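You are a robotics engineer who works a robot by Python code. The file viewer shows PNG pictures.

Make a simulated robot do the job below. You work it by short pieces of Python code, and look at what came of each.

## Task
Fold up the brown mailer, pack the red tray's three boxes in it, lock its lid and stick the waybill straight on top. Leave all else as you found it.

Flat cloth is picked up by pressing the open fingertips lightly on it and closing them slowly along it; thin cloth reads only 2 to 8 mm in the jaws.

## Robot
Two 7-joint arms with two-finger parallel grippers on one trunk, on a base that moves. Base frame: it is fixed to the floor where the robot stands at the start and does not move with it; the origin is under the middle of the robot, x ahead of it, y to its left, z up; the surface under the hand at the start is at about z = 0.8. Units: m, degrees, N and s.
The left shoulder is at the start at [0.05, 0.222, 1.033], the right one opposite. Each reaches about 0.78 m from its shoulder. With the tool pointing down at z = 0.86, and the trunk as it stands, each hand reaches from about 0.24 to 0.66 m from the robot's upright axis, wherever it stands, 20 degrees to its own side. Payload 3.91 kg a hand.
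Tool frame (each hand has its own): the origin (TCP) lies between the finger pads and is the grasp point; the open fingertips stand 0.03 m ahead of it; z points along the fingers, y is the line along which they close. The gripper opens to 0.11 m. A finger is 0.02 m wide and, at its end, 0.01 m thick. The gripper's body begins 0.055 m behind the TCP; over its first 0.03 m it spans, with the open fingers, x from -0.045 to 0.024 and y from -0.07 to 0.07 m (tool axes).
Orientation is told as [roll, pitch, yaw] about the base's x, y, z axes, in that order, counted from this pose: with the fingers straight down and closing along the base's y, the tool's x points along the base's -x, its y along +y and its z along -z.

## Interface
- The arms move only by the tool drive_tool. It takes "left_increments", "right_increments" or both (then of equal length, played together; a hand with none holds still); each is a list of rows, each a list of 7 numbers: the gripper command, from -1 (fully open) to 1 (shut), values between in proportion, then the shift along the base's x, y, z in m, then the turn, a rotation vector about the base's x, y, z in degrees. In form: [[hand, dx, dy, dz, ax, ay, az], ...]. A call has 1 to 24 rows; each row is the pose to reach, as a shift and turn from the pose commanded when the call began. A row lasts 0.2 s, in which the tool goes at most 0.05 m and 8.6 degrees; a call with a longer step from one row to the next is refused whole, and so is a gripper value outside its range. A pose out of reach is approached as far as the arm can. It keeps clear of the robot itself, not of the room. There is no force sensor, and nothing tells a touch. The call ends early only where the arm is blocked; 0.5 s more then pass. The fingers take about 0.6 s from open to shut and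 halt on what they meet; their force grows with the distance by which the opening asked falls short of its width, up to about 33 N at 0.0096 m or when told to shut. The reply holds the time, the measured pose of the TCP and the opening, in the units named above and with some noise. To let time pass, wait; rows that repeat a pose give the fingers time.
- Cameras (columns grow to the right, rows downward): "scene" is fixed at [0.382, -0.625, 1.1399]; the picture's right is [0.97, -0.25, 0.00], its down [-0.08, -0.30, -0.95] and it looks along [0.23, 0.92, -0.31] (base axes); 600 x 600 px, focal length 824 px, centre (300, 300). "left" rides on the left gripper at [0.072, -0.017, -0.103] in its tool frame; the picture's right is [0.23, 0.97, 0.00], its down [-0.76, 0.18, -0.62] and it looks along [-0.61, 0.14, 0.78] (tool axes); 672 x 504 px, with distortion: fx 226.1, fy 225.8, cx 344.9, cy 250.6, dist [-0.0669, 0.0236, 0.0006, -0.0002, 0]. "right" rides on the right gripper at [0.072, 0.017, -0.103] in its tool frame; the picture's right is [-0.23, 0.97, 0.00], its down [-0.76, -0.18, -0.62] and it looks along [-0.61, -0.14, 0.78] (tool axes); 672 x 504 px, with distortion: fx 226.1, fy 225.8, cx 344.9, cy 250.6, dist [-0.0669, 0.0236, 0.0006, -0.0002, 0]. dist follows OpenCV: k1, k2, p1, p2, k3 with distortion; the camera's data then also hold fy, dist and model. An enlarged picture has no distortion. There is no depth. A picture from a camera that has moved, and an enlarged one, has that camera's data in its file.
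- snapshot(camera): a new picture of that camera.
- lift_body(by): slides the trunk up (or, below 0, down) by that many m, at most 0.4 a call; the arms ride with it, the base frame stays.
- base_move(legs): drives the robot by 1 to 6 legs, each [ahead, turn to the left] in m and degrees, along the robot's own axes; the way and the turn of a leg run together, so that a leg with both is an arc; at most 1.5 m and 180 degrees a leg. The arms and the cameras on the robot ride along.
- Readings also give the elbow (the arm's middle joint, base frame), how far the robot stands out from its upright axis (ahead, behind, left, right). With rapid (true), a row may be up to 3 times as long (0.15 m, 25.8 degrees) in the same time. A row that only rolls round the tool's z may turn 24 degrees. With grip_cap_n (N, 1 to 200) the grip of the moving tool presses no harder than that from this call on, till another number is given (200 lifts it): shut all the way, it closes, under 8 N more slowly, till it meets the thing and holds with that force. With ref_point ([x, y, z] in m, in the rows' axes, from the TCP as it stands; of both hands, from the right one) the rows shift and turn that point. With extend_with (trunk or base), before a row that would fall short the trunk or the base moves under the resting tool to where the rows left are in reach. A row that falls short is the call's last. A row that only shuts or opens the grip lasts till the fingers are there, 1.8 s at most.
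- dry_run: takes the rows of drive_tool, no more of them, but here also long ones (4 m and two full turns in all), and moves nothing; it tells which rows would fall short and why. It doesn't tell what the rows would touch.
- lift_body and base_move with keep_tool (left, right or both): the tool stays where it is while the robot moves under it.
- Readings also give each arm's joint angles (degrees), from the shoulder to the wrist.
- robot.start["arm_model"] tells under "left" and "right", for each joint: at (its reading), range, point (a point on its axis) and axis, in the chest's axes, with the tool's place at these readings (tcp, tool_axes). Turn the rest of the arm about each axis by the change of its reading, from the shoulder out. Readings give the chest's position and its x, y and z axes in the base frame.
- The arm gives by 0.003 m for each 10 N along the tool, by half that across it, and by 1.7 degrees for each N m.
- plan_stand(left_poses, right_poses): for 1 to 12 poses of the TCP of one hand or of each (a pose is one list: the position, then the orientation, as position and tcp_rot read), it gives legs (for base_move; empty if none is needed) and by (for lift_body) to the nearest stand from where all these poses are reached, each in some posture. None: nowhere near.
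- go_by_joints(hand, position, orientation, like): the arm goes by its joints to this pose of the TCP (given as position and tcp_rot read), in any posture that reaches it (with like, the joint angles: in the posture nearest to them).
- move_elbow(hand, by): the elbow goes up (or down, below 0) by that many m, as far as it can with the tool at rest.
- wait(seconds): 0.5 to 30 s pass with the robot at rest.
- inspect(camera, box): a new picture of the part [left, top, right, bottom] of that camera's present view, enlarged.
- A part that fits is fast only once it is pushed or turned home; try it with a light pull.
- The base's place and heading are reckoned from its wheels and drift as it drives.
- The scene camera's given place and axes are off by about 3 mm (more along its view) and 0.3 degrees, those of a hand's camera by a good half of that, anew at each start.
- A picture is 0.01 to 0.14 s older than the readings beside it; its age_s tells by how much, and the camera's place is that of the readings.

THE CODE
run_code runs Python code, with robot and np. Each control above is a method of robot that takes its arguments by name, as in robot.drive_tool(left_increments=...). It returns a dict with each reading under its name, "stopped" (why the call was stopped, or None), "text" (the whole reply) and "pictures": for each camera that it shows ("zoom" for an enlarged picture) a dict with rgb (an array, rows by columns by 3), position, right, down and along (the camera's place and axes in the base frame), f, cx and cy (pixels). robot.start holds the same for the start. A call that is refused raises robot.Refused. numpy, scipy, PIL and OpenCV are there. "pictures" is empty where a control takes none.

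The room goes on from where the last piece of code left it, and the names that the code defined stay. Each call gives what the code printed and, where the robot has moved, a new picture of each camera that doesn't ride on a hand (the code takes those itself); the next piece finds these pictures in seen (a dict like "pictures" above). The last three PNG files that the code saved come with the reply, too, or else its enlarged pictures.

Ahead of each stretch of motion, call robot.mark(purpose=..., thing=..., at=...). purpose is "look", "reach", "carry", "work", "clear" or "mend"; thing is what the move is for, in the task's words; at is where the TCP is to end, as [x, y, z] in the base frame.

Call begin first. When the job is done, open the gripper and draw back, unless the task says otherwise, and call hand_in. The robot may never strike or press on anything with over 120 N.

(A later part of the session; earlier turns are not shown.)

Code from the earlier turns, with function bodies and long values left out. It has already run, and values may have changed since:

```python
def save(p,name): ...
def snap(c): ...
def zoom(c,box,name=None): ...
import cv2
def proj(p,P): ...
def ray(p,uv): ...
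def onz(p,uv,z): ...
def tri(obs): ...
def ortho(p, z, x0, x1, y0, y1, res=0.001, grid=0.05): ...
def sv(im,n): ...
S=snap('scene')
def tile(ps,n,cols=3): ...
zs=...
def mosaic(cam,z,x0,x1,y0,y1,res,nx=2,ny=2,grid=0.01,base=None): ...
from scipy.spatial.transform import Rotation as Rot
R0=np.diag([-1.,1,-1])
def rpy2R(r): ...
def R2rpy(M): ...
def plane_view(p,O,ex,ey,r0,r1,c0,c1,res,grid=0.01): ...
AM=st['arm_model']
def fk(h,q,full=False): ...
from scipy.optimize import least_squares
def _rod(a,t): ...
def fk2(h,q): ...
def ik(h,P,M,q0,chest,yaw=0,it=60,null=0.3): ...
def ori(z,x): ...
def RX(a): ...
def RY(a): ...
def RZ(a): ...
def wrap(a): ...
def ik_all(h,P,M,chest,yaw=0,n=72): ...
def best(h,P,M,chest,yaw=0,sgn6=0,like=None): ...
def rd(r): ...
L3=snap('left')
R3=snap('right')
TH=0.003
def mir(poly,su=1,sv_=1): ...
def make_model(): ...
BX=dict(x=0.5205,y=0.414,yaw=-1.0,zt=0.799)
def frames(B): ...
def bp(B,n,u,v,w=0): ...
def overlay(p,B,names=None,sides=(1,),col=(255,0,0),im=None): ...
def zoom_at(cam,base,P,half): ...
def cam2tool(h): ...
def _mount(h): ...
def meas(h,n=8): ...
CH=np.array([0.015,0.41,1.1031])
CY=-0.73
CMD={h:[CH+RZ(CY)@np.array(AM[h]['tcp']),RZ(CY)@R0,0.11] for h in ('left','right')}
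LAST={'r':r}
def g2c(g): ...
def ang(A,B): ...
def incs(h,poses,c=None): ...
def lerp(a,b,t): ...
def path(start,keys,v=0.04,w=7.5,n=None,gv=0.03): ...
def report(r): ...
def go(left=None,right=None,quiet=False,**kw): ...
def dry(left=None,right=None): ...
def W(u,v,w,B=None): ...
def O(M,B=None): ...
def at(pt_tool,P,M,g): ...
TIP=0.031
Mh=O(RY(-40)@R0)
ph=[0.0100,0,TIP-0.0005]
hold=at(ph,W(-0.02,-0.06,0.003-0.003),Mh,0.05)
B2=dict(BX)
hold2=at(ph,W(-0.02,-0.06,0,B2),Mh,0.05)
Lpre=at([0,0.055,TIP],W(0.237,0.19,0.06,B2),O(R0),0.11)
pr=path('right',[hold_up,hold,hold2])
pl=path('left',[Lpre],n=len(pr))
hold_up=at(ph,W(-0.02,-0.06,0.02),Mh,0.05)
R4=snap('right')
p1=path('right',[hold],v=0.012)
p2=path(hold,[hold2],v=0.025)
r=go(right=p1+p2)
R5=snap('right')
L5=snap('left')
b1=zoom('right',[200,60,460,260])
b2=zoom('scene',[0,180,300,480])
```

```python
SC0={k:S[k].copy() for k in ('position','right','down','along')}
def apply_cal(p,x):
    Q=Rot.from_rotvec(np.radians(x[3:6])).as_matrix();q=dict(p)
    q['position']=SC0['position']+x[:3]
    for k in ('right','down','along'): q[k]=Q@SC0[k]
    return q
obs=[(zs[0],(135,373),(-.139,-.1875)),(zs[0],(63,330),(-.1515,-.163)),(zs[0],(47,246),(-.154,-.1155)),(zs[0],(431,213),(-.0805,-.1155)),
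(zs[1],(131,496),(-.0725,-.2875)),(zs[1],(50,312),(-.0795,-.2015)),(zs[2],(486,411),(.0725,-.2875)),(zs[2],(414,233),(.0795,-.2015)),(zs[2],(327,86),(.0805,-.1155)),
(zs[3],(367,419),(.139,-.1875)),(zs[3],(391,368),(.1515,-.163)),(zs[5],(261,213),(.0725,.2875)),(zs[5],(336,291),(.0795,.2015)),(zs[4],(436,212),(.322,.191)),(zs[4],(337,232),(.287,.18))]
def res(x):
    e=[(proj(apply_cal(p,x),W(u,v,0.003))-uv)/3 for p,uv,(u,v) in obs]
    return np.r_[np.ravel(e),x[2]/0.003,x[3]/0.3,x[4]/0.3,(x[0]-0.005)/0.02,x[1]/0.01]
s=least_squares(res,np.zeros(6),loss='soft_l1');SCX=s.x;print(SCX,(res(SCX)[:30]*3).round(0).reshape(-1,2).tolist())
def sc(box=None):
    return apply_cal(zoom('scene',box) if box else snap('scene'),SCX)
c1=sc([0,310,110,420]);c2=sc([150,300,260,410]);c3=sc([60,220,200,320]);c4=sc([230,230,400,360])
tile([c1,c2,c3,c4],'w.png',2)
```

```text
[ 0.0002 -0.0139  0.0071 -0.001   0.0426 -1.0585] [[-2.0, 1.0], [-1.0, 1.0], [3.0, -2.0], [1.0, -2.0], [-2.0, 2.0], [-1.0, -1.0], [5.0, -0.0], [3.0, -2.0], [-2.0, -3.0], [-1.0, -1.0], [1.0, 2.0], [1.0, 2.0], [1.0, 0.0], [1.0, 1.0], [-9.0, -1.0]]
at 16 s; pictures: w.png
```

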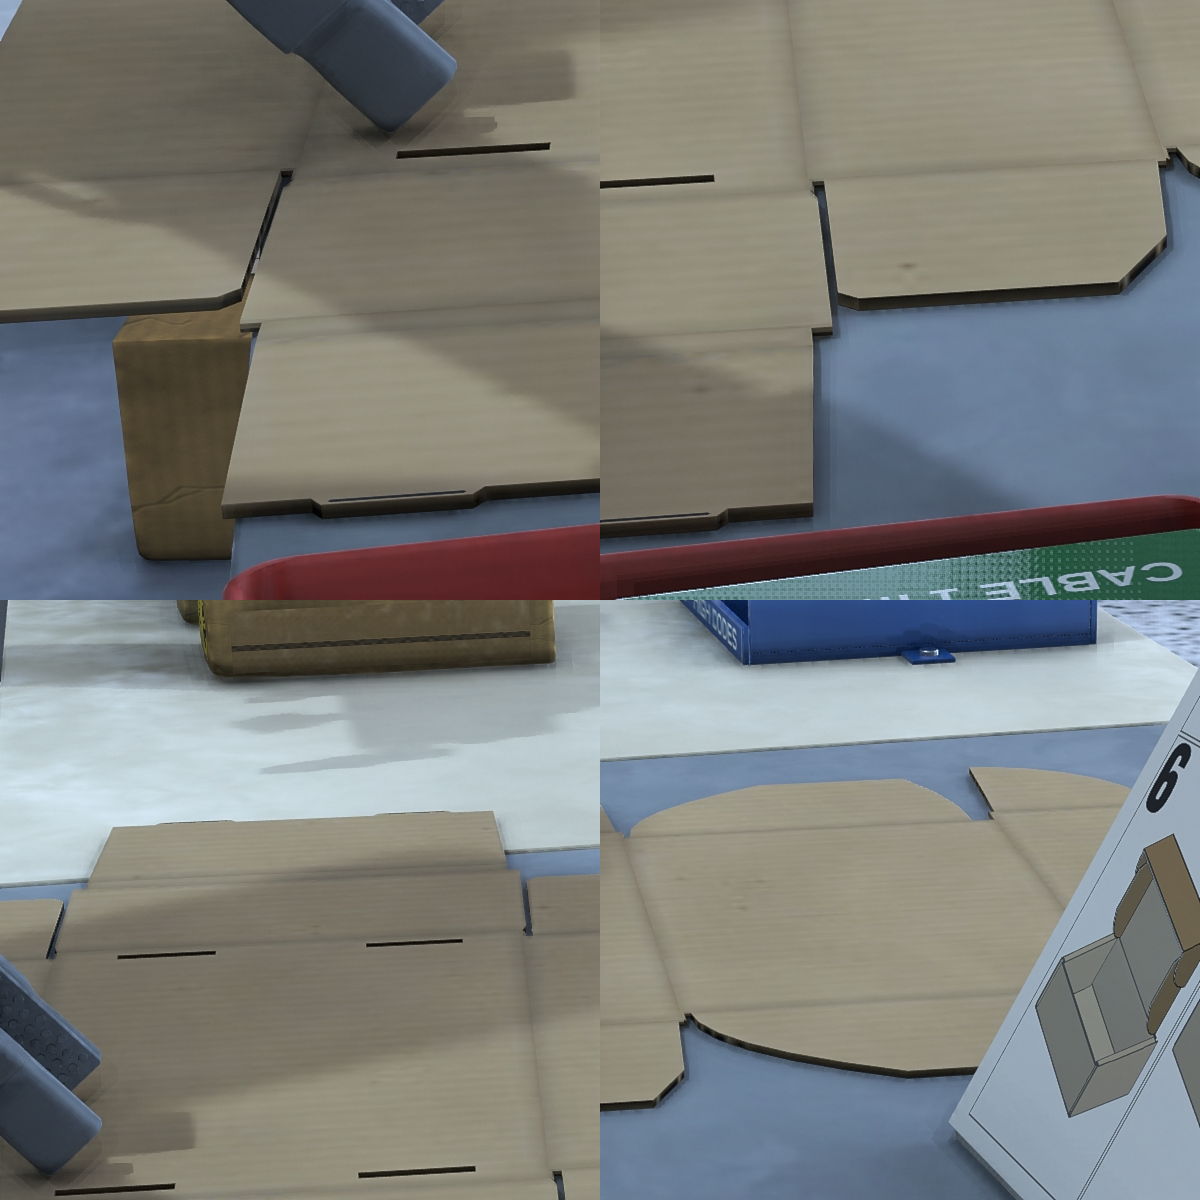

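```python
def fit(B,obs,keys,prior=None):
    sc_={'x':0.001,'y':0.001,'zt':0.001}
    def mk(x):
        b=dict(B)
        for k,v in zip(keys,x): b[k]=B.get(k,0)+v*sc_.get(k,1)
        return b
    def rs(x):
        b=mk(x);e=[]
        for p,uv,n,pt in obs:
            P=bp(b,n,*pt);d=np.linalg.norm(P-p['position'])
            e+=list((proj(p,P)-uv)*d/p['f']*1000)
        return np.r_[e,0.01*np.asarray(x)]
    s=least_squares(rs,np.zeros(len(keys)),loss='soft_l1');b=mk(s.x)
    print({k:round(b[k],4) for k in keys},'res mm',rs(s.x)[:2*len(obs)].round(1).reshape(-1,2).tolist());return b
t=TH/2
ob=[(c1,(223,505),'base',(-.0725,-.2875,t)),(c1,(240,323),'base',(-.0795,-.2015,t)),(c1,(281,171),'base',(-.0805,-.1155,t)),
(c2,(213,502),'base',(.0725,-.2875,t)),(c2,(232,327),'base',(.0795,-.2015,t)),(c2,(224,181),'base',(.0805,-.1155,t)),(c2,(520,282),'base',(.139,-.1875,t)),
(c3,(113,227),'base',(-.0725,.2875,t)),(c3,(494,211),'base',(.0725,.2875,t)),(c4,(369,168),'base',(.322,.191,t))]
B1=fit(B2,ob,['x','y','yaw'])
for uv in [(305,180),(165,186),(305,470)]: print(RZ(-B1['yaw'])@(onz(c4,uv,0.802)-W(0,0,0,B1)))
tile([overlay(R5,B1),overlay(L5,B1),overlay(c4,B1),overlay(c1,B1)],'w.png',2)
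```

```text
{'x': np.float64(0.4321), 'y': np.float64(0.4143), 'yaw': np.float64(-5.7458)} res mm [[-0.8, -0.0], [-0.4, -0.2], [0.6, -0.6], [0.7, 0.1], [0.4, -0.4], [-0.6, -0.5], [0.0, -0.1], [-1.3, 0.5], [0.4, 0.4], [0.6, 0.4]]
[0.2894 0.1773 0.003 ]
[0.2265 0.178  0.003 ]
[ 0.223  -0.1751  0.003 ]
at 16 s; pictures: w.png
```

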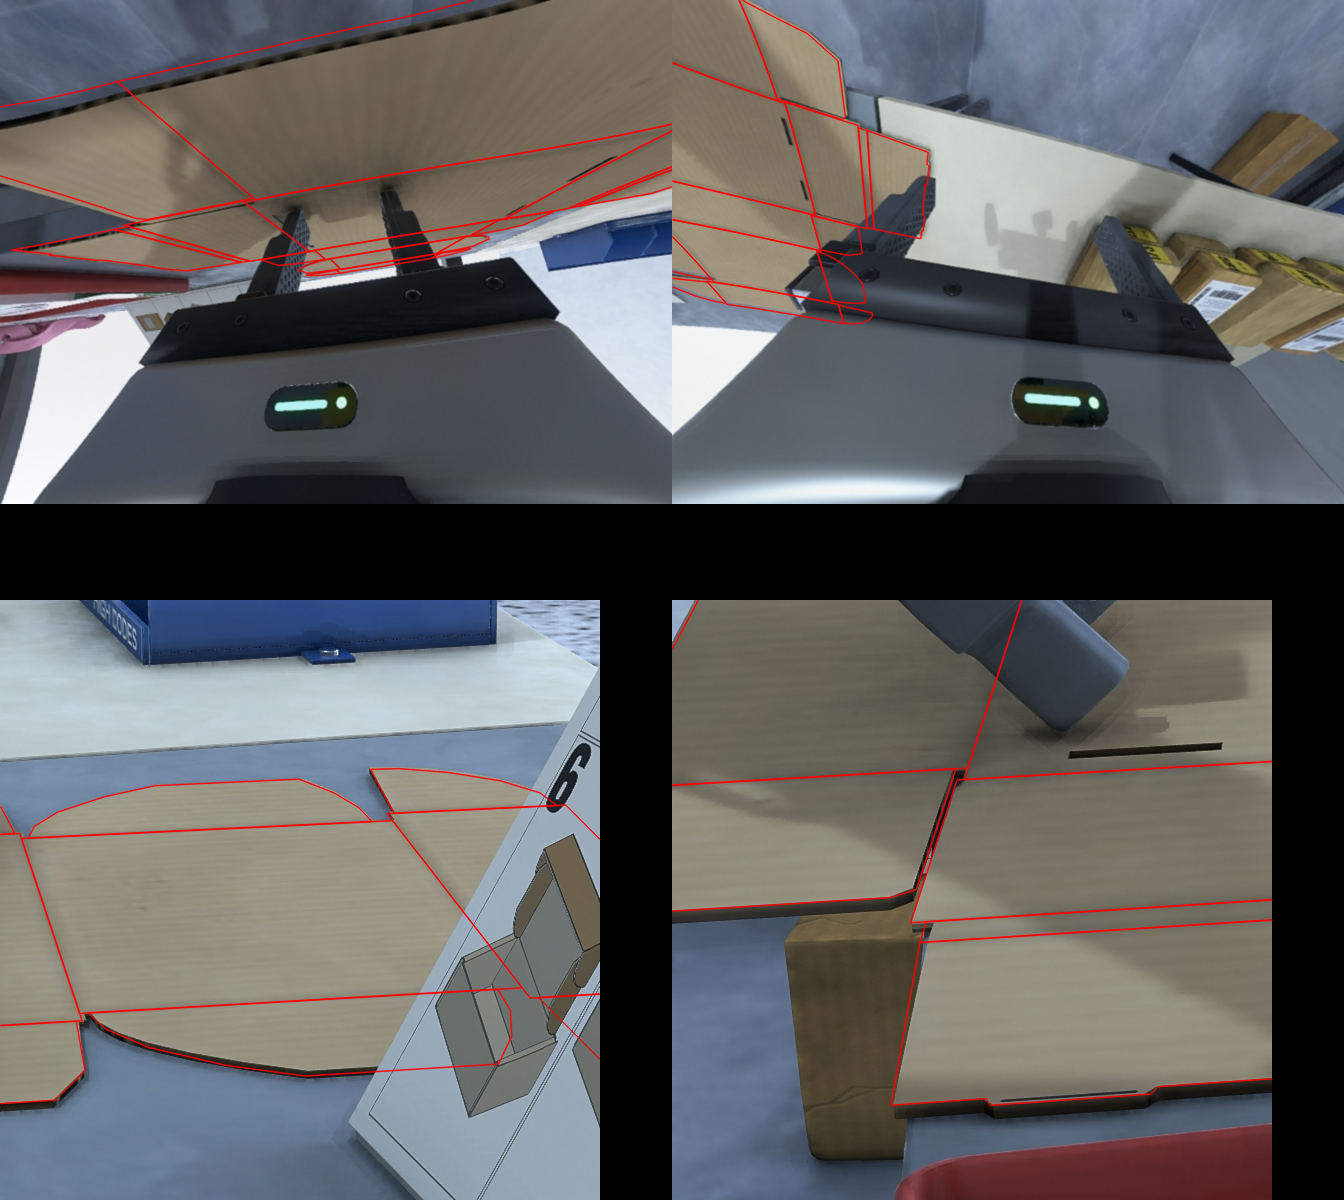

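```python
BX=dict(B1);BX['zt']=0.7995;TIP=0.0305
Mf=O(RX(-2.5)@RY(-15)@R0);pf=[0.010,0.055,TIP]
Lpre=at(pf,W(0.237,0.19,0.07),Mf,0.11)
q1,mg,el=best('left',Lpre[0],Lpre[1],CH,CY,-1);print(Lpre[0],q1,mg,el)
print(best('left',*at(pf,W(0.237,0.19,0.0),Mf,0.11)[:2],CH,CY,-1))
q0=np.array(LAST['r']['left_joint angles'])
for t_ in np.linspace(0,1,9):
    P,M,pp,_=fk2('left',q0+(q1-q0)*t_);print((RZ(CY)@P+CH).round(3),M[:,2].round(2),(RZ(CY)@pp[3]+CH).round(2))
```

```text
[0.6833 0.5262 0.9039] [ 88.   7. -89.  31.  85. -74.  20.] 30 [0.37 0.64 1.09]
(array([ 81.,   3., -89.,  24.,  84., -67.,  17.]), 26, array([0.36, 0.63, 1.06]))
[0.361 0.819 1.004] [ 0.  0. -1.] [0.09 0.92 1.17]
[0.387 0.848 0.962] [ 0.07 -0.2  -0.98] [0.09 0.93 1.11]
[0.42  0.846 0.908] [ 0.12 -0.36 -0.93] [0.11 0.92 1.05]
[0.462 0.813 0.856] [ 0.11 -0.47 -0.88] [0.15 0.9  1.01]
[0.509 0.755 0.817] [ 0.08 -0.52 -0.85] [0.21 0.87 0.98]
[0.555 0.686 0.8  ] [ 0.04 -0.51 -0.86] [0.26 0.82 0.98]
[0.598 0.62  0.805] [ 0.03 -0.42 -0.91] [0.31 0.77 1.  ]
[0.641 0.568 0.837] [ 0.09 -0.26 -0.96] [0.35 0.71 1.04]
[0.684 0.531 0.902] [ 0.25 -0.05 -0.97] [0.37 0.64 1.09]
at 16 s; pictures: none, as the robot has not moved
```

```python
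def goj(h,pose,like=None):
    kw=dict(hand=h,position=[float(a) for a in pose[0]],orientation=[float(a) for a in R2rpy(pose[1])])
    if like is not None: kw['like']=[float(a) for a in like]
    r=robot.go_by_joints(**kw);LAST['r']=r;CMD[h]=[np.array(pose[0]),pose[1].copy(),CMD[h][2]];report(r);return r
Lpre=at(pf,W(0.232,0.19,0.09),Mf,0.11)
q1,mg,el=best('left',Lpre[0],Lpre[1],CH,CY,-1);print(q1)
robot.mark(purpose='reach',thing='brown mailer',at=Lpre[0].tolist())
r=goj('left',Lpre,q1)
L6=snap('left');d1=zoom_at('left',L6,W(0.24,0.16,0),110)
tile([overlay(L6,BX),overlay(d1,BX)],'w.png',2)
```

```text
[ 90.   9. -89.  36.  86. -76.  22.]
t 20.5 stopped: None
  left [0.679  0.527  0.9246] [-2.6, -15.2, -5.0] gap 0.1099 dP mm [0.7 0.3 0.7] dR [-0.  -0.2  0.1] q [ 90   9 -88  36  85 -76  22]
  right [0.3541 0.3549 0.8309] [0.0, -40.6, -1.0] gap 0.0499 dP mm [ 1.6 -2.   2.1] dR [-0.  -0.6 -0. ] q [  81   20 -113  133 -150   98  -60]
  chest [0.0146, 0.4089, 1.0994]
at 21 s; pictures: scene, w.png
```

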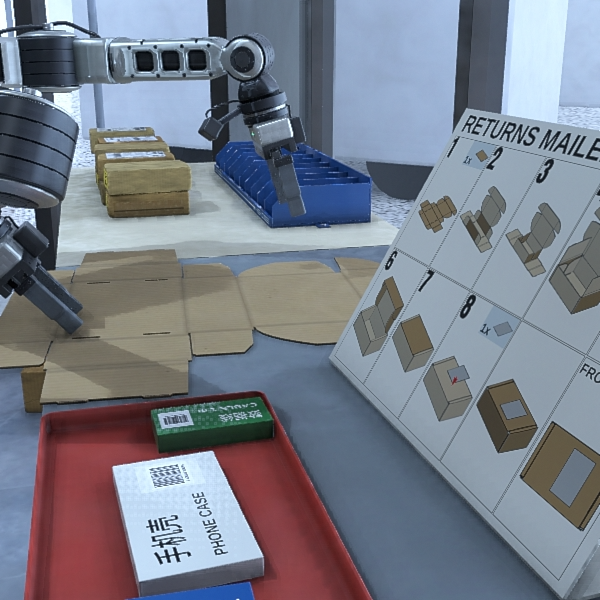

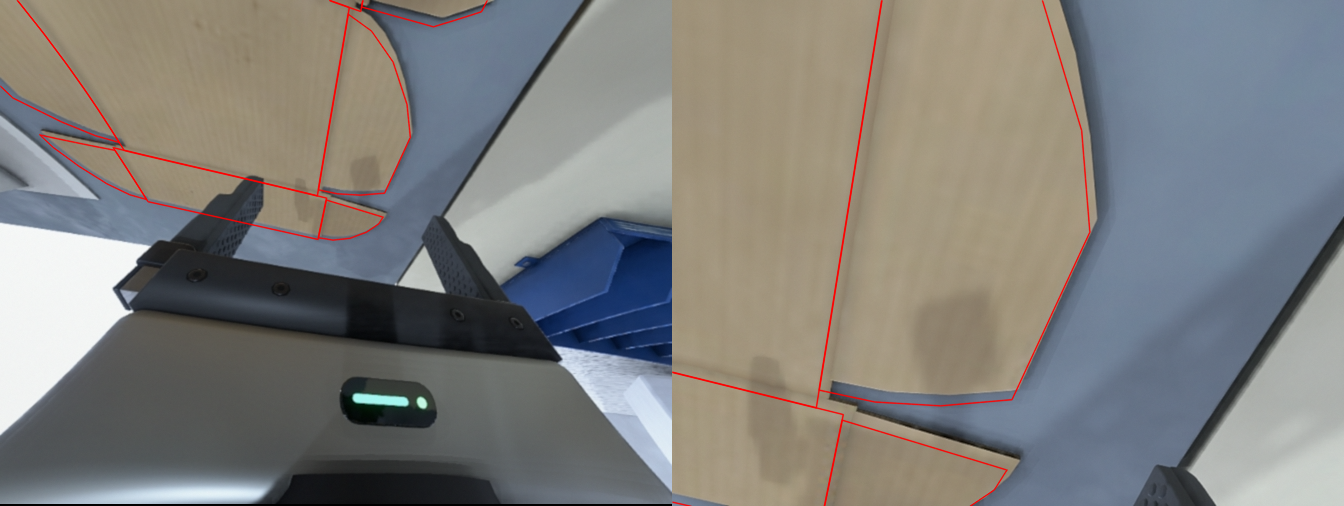

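```python
Ld=at(pf,W(0.234,0.187,-0.0003),Mf,0.11);Lm=at(pf,W(0.234,0.188,0.012),Mf,0.11)
hold3=(CMD['right'][0]+[0.003,0,-0.002],CMD['right'][1],0.05)
robot.mark(purpose='reach',thing='brown mailer',at=Ld[0].tolist())
pl=path('left',[Lm],v=0.03)+path(Lm,[Ld],v=0.007)
r=go(pl,path('right',[hold3],n=2))
L7=snap('left');d1=zoom('left',[380,170,492,254]);d2=sc([250,210,350,310])
tile([overlay(L7,BX),d1,d2],'w.png',2)
```

```text
NOTE ["left joints allow a turn about the tool's z of: [190.0, -150.0]", "right joints allow a turn about the tool's z of: [250.0, -160.0]"]
t 22.5 stopped: None
  left [0.6784 0.524  0.8347] [-2.5, -15.2, -4.9] gap 0.1098 dP mm [-1.6  0.5  1.1] dR [ 0.1 -0.2  0.2] q [ 81   5 -87  28  81 -68  19]
  right [0.3541 0.3549 0.8308] [0.0, -40.5, -1.0] gap 0.0499 dP mm [-1.4 -2.   4. ] dR [-0.  -0.5 -0. ] q [  81   20 -113  133 -150   98  -60]
  chest [0.0129, 0.4101, 1.0975]
at 23 s; pictures: scene, w.png
```

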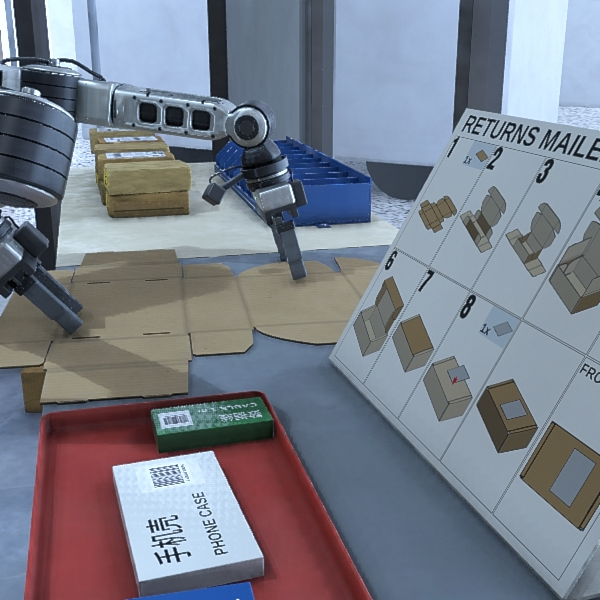

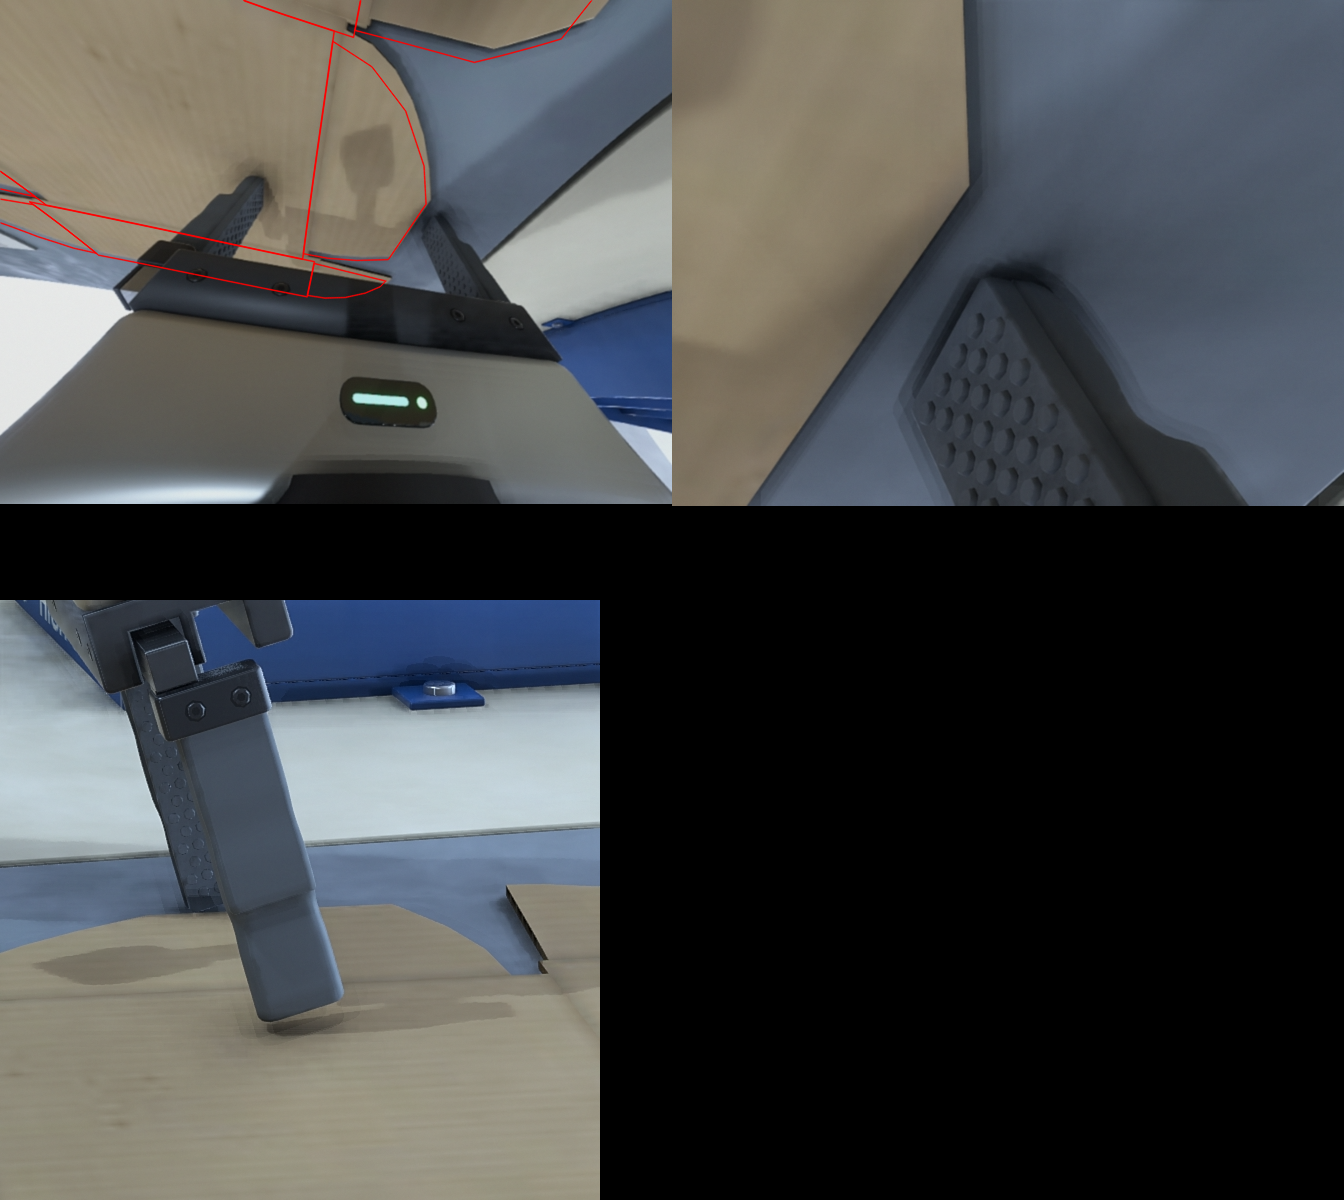

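```python
def darc(th,r):
    c,s=np.cos(np.radians(th)),np.sin(np.radians(th))
    return at(pf,W(0.234,0.111+r*c+0.0017*s,0.0015+r*s-0.0017*c),Mf,0.11)
pl=path('left',[darc(0,0.066)],n=3)+[darc(0,0.066)]+[darc(th,0.066-th*0.00004) for th in (3,7,12,17,22)]
robot.mark(purpose='work',thing='brown mailer',at=pl[-1][0].tolist())
r=go(pl)
L7=snap('left');d1=zoom('left',[340,140,508,266]);d2=sc([230,200,370,340])
tile([L7,d1,d2],'w.png',2)
```

```text
NOTE ["left joints allow a turn about the tool's z of: [190.0, -150.0]"]
t 24.9 stopped: None
  left [0.677  0.5095 0.8574] [-2.6, -15.3, -5.0] gap 0.1099 dP mm [-1.5  0.9 -0.8] dR [-0.  -0.3  0.1] q [ 83   5 -86  30  80 -71  22]
  right [0.3543 0.3549 0.8308] [0.0, -40.5, -1.0] gap 0.0499 dP mm [-1.2 -2.   4. ] dR [-0.  -0.5 -0. ] q [  81   20 -113  133 -150   98  -60]
  chest [0.0131, 0.4102, 1.0975]
at 25 s; pictures: scene, w.png
```

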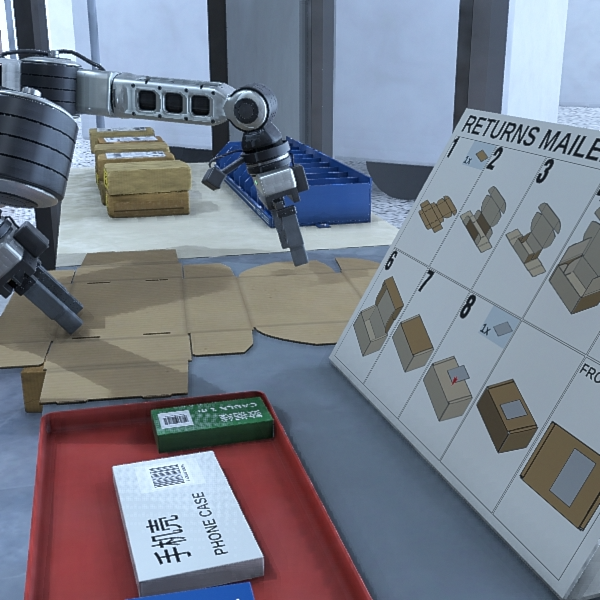

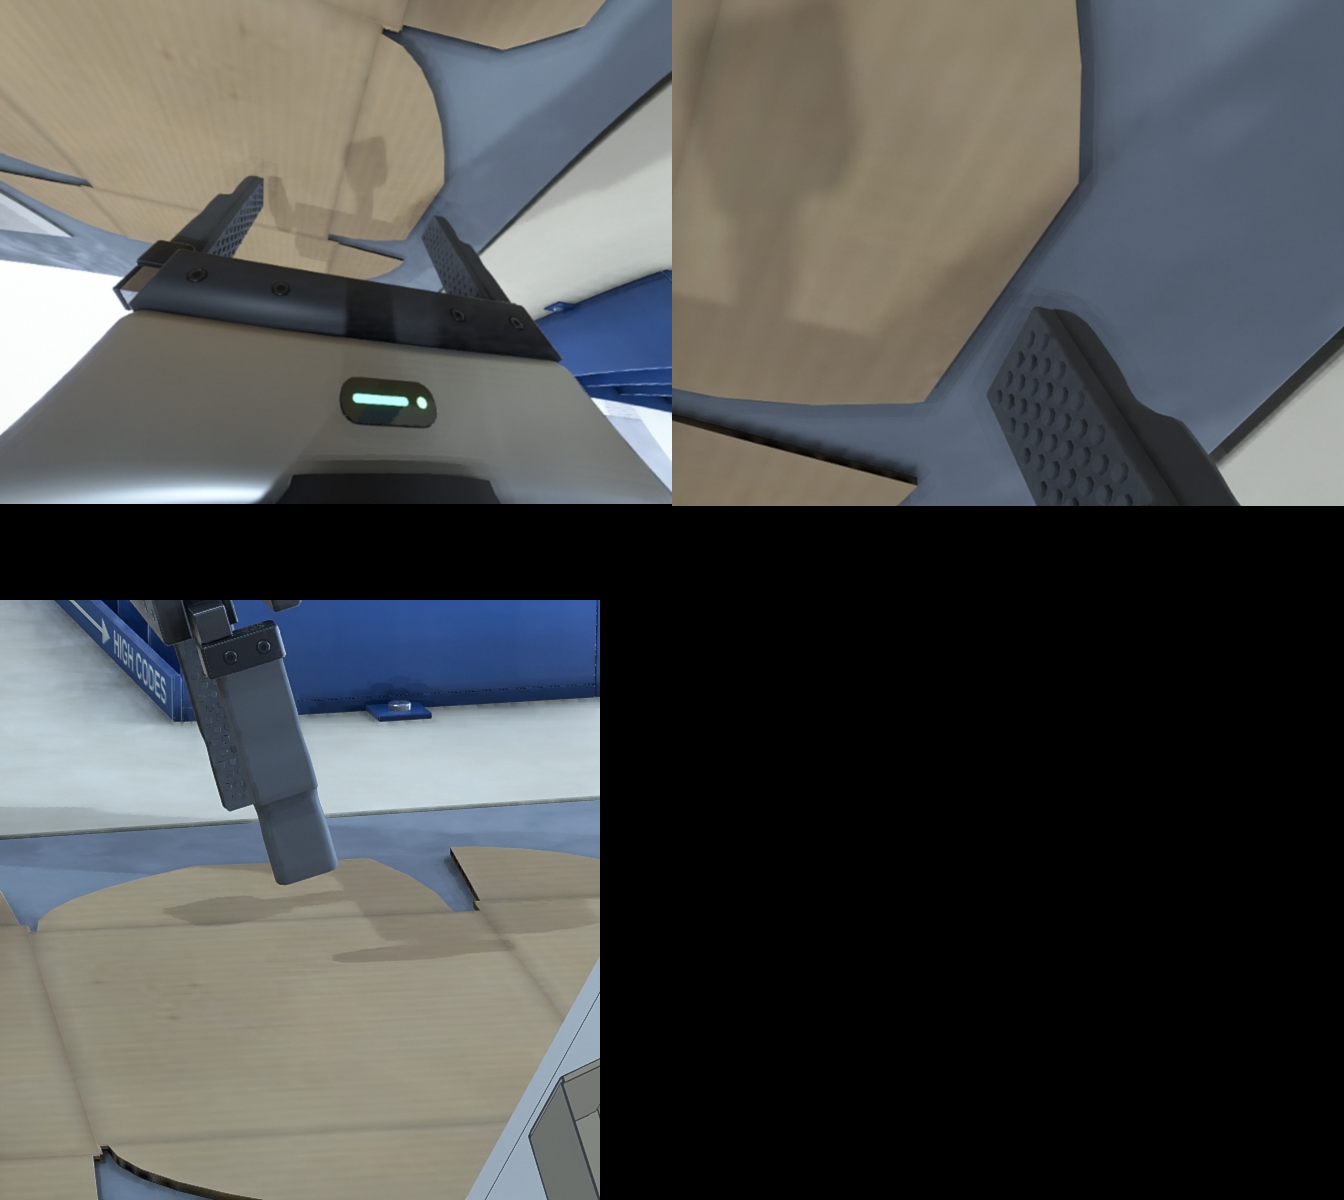

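```python
c4b=sc([230,230,400,360]);c2b=sc([150,300,260,410]);c5=sc([250,210,350,310])
def blend(a,b):
    g=lambda p:cv2.cvtColor(p['rgb'],cv2.COLOR_RGB2HSV)[...,2]*0+p['rgb'][...,0]
    return np.stack([g(a),g(b),g(b)],-1)
tile([blend(c4,c4b),blend(c2,c2b),c5,overlay(L7,BX)],'w.png',2)
print(r['left_joint angles'])
```

```text
[83.1, 4.6, -86.1, 30.3, 80.4, -70.6, 21.8]
at 25 s; pictures: w.png
```

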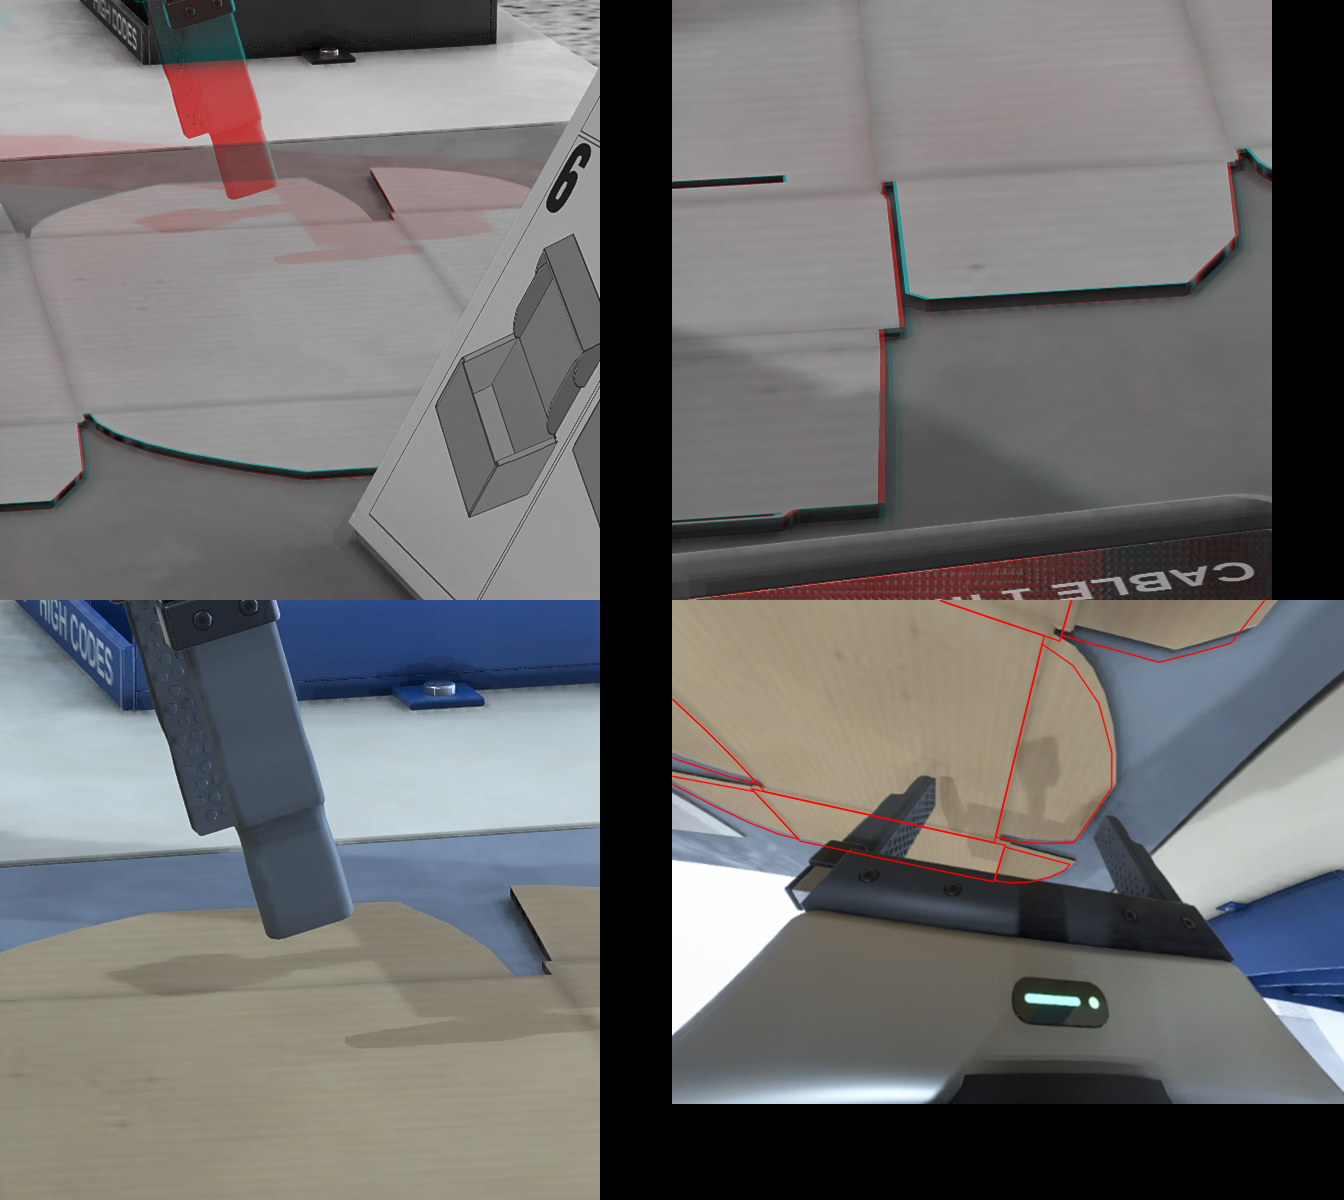

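```python
def piv(rho,g,press,gc,vi=0.077):
    M=O(RX(rho)@RY(-21)@R0)
    return at([0.010,-g/2-0.008,TIP],W(0.234,vi-0.008,0.003-press),M,gc)
def gth(th,vi=0.077): 
    a=0.111+0.068*np.cos(np.radians(th))-vi;b=0.068*np.sin(np.radians(th))-0.003
    return np.degrees(np.arctan2(b,a)),np.hypot(a,b)
k0=piv(-1.5,0.102,-0.010,0.11);k1=piv(-1.0,0.102,0.003,0.11);k2=piv(-1.0,0.102,0.003,0.088)
arc=[piv(*gth(th),0.0045,0.088) for th in (3,7,12,17,22,28,34,40)]
p1=path('left',[k0],v=0.015)+path(k0,[k1],v=0.007)
dry(p1+[k2]+arc)
print([np.round(gth(th),3) for th in (3,22,40)])
```

```text
dry 13 every row is in reach
[array([0.314, 0.102]), array([13.038,  0.1  ]), array([25.308,  0.095])]
at 25 s; pictures: scene
```

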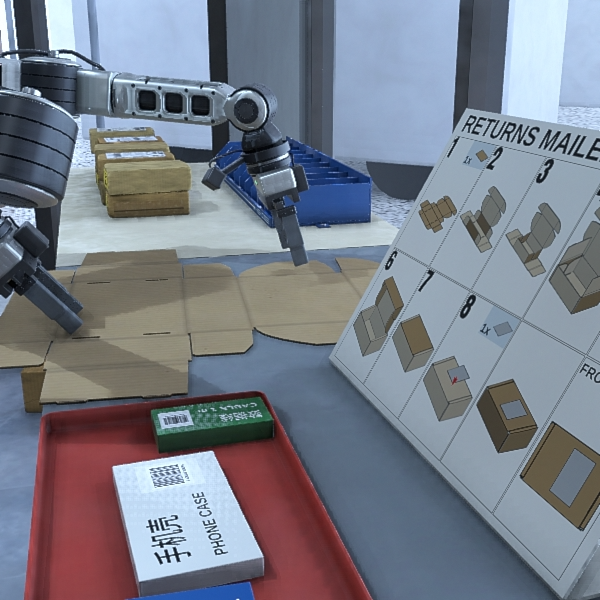

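```python
robot.mark(purpose='mend',thing='brown mailer',at=arc[-1][0].tolist())
r=go(p1+[k2,k2],grip_cap_n=9)
L7=snap('left');d1=zoom('left',[370,170,482,254]);d2=sc([250,210,350,310])
tile([L7,d1,d2],'w.png',3)
```

```text
NOTE ["left joints allow a turn about the tool's z of: [200.0, -140.0]"]
t 29.1 stopped: None
  left [0.6774 0.5223 0.833 ] [-1.4, -21.4, -5.0] gap 0.0893 dP mm [1.2 3.3 2.5] dR [-0.3 -0.4  0.2] q [ 81  12 -91  44  76 -62  31]
  right [0.3544 0.3548 0.8308] [0.0, -40.6, -1.1] gap 0.0499 dP mm [-1.1 -2.1  4. ] dR [-0.  -0.6 -0.1] q [  81   20 -113  133 -150   98  -60]
  chest [0.0146, 0.4107, 1.1006]
at 29 s; pictures: scene
```

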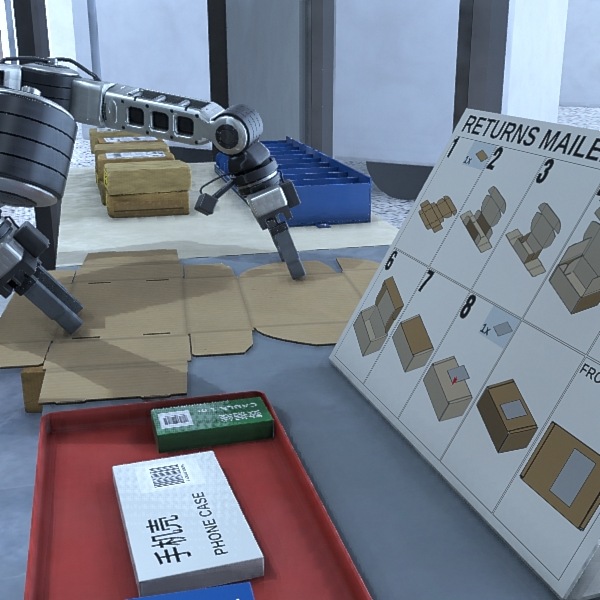

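```python
tile([overlay(L7,BX),d1,d2,blend(c4,sc([230,230,400,360]))],'w.png',2)
```

```text
at 29 s; pictures: w.png
```

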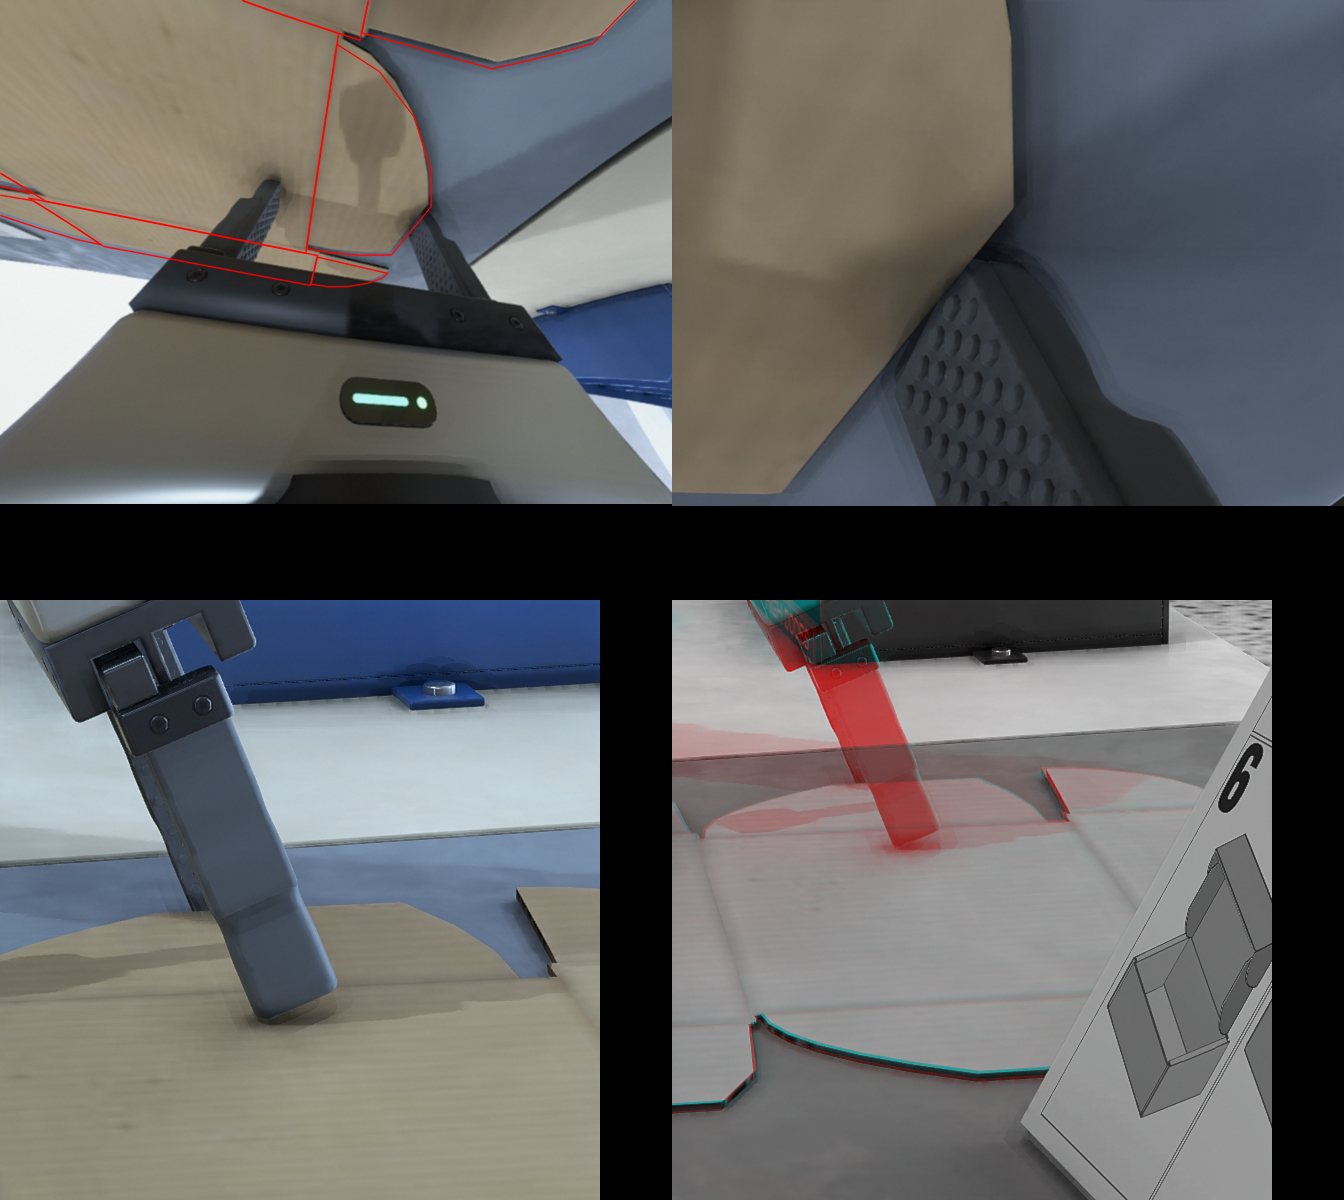

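```python
def gth(th,vi=0.086): 
    a=0.1075+0.068*np.cos(np.radians(th))-vi;b=0.068*np.sin(np.radians(th))-0.003
    return np.degrees(np.arctan2(b,a)),np.hypot(a,b)
arc=[piv(*gth(th),0.0045,0.088 if th<5 else 0.078,vi=0.0835) for th in (3,7,12,17,22,28,34,40)]
r=go(arc,grip_cap_n=8)
L7=snap('left');d1=zoom('left',[340,140,508,266]);d2=sc([230,200,370,340])
tile([overlay(L7,BX),d1,d2],'w.png',2)
```

```text
NOTE ["left joints allow a turn about the tool's z of: [200.0, -140.0]"]
t 31.1 stopped: None
  left [0.6755 0.4983 0.8537] [31.1, -18.7, -16.1] gap 0.0791 dP mm [1.8 4.  3.4] dR [ 0.3 -0.5  0.3] q [  83   -9 -104   25   62  -75   32]
  right [0.3545 0.3548 0.8308] [0.0, -40.6, -1.2] gap 0.0499 dP mm [-1.  -2.1  4. ] dR [-0.  -0.6 -0.2] q [  81   20 -113  133 -150   98  -60]
  chest [0.0146, 0.4109, 1.1006]
at 31 s; pictures: scene, w.png
```

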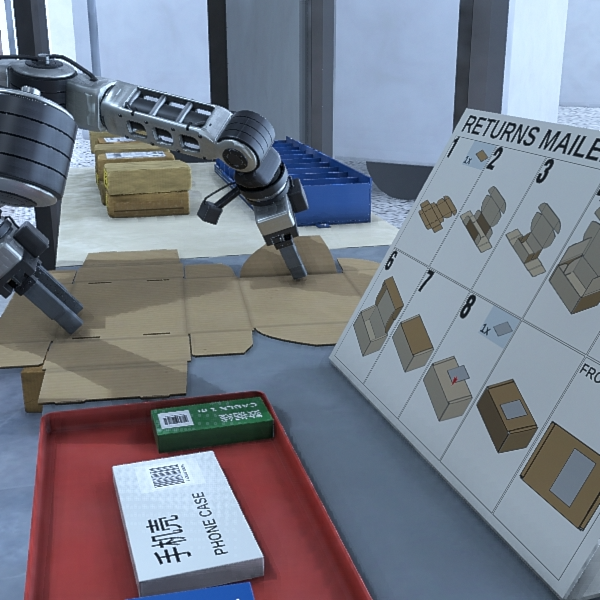

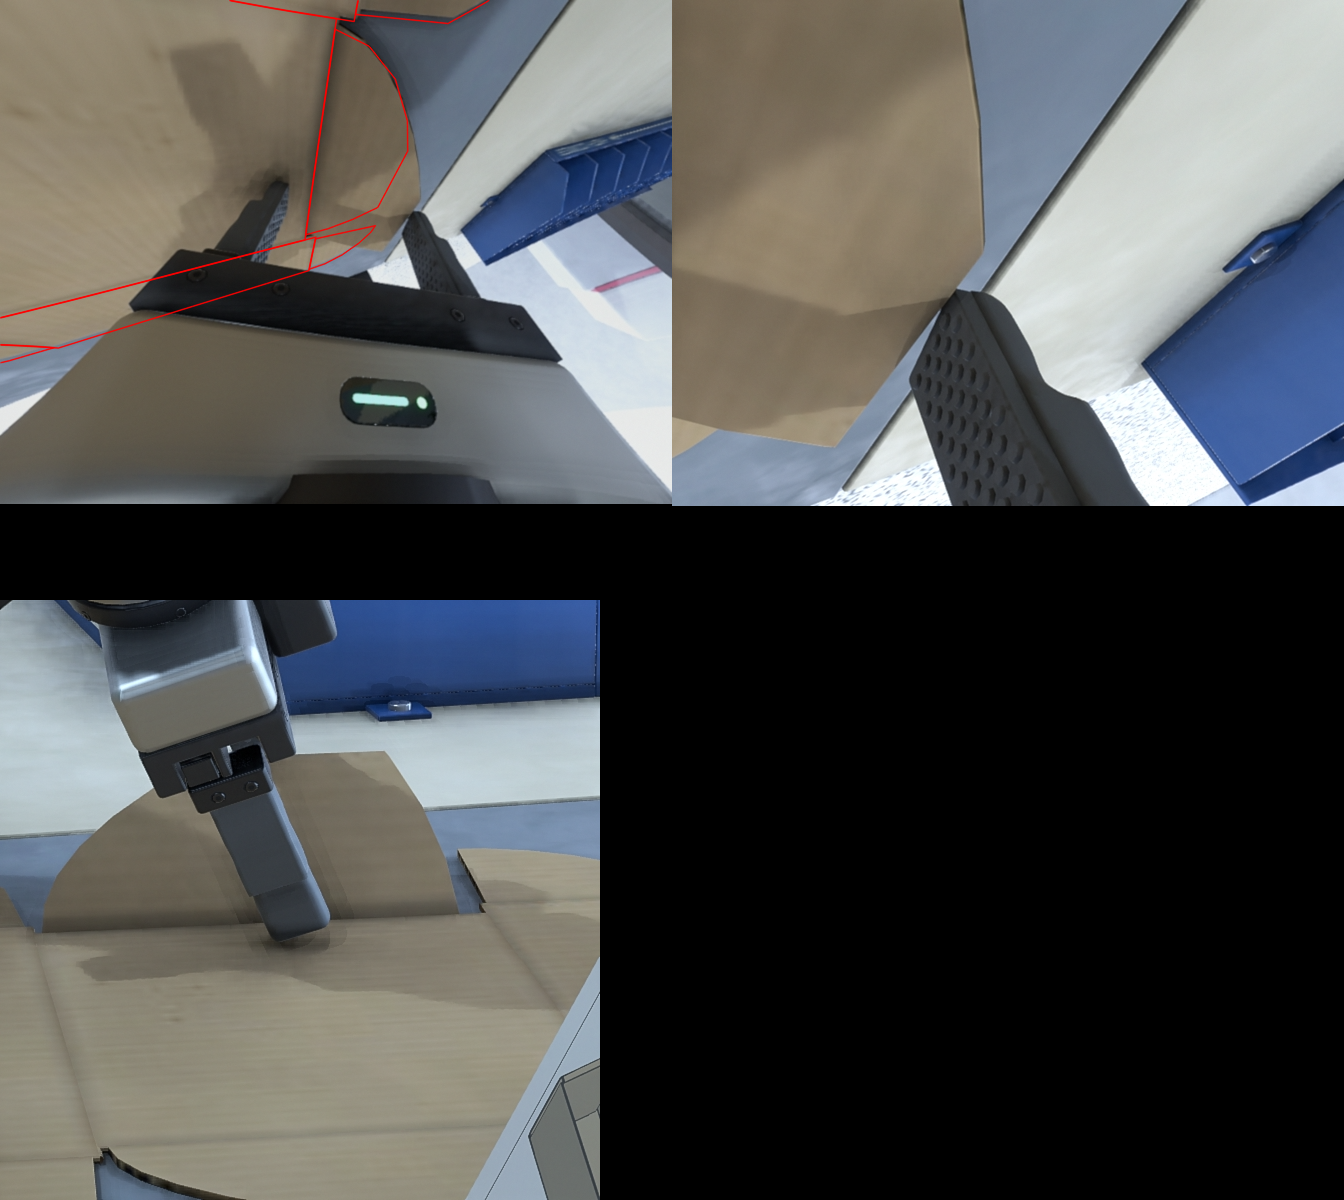

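```python
fitd=fit(BX,[(d2,(385,151),'dustL',(.287,.178,t)),(d2,(458,249),'base',(.322,.191,t)),(d2,(99,551),'base',(.159,-.108,t)),(d2,(40,332),'base',(.159,.108,t))],['x','y','yaw','dustL'])
po=[0,0.055,TIP]
m0=(CMD['left'][0]+[0,0.003,0.012],CMD['left'][1],0.11)
m1=at(po,W(0.232,0.195,0.05),O(RZ(10)@RX(-20)@RY(-14)@R0),0.11)
pl=path('left',[m0,m1]);dry(pl)
robot.mark(purpose='reach',thing='brown mailer',at=m1[0].tolist())
r=go(pl)
L7=snap('left');d2=sc([230,200,370,340])
tile([overlay(L7,BX),d2],'w.png',2)
```

```text
{'x': np.float64(0.4315), 'y': np.float64(0.4133), 'yaw': np.float64(-6.7158), 'dustL': np.float64(42.876)} res mm [[-0.6, -0.1], [0.9, 0.7], [0.2, -1.1], [-0.4, 0.4]]
dry 8 every row is in reach
NOTE ["left joints allow a turn about the tool's z of: [200.0, -140.0]"]
t 33.6 stopped: None
  left [0.6779 0.5425 0.8957] [-20.7, -13.5, 9.0] gap 0.1098 dP mm [-0.3 -0.6 -0.4] dR [-0.1 -0.4 -0.2] q [ 83  18 -79  41  90 -69  28]
  right [0.3545 0.3547 0.8308] [0.0, -40.5, -1.1] gap 0.0499 dP mm [-1.  -2.2  4. ] dR [-0.  -0.5 -0.1] q [  81   20 -113  133 -149   98  -60]
  chest [0.0139, 0.4091, 1.0954]
at 34 s; pictures: scene, w.png
```

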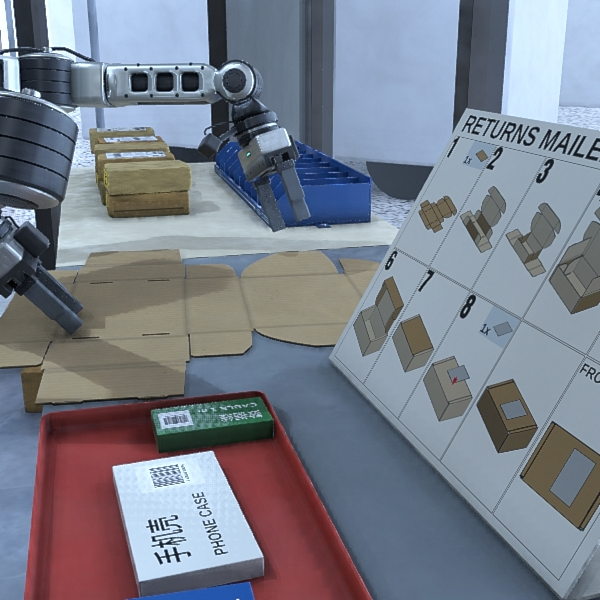

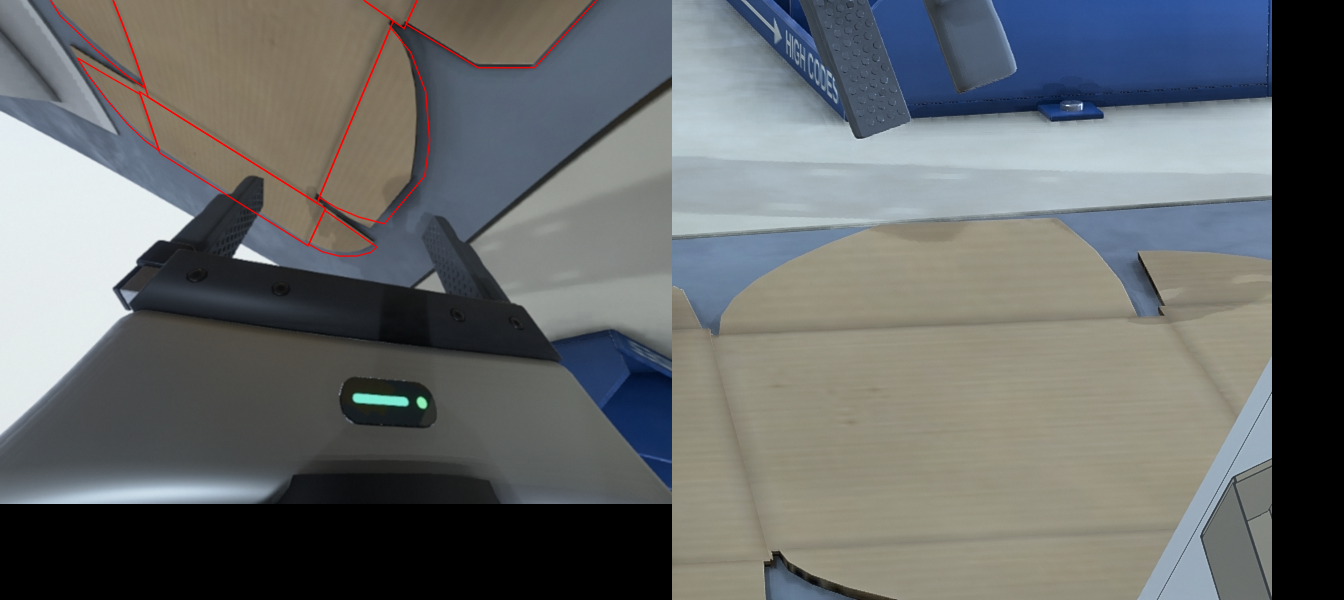

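```python
c1=sc([0,310,110,420]);c2=sc([150,300,260,410]);c3=sc([60,220,200,320]);d2=sc([240,215,360,335])
tile([c1,c2,c3,d2],'w.png',2)
```

```text
at 34 s; pictures: w.png
```

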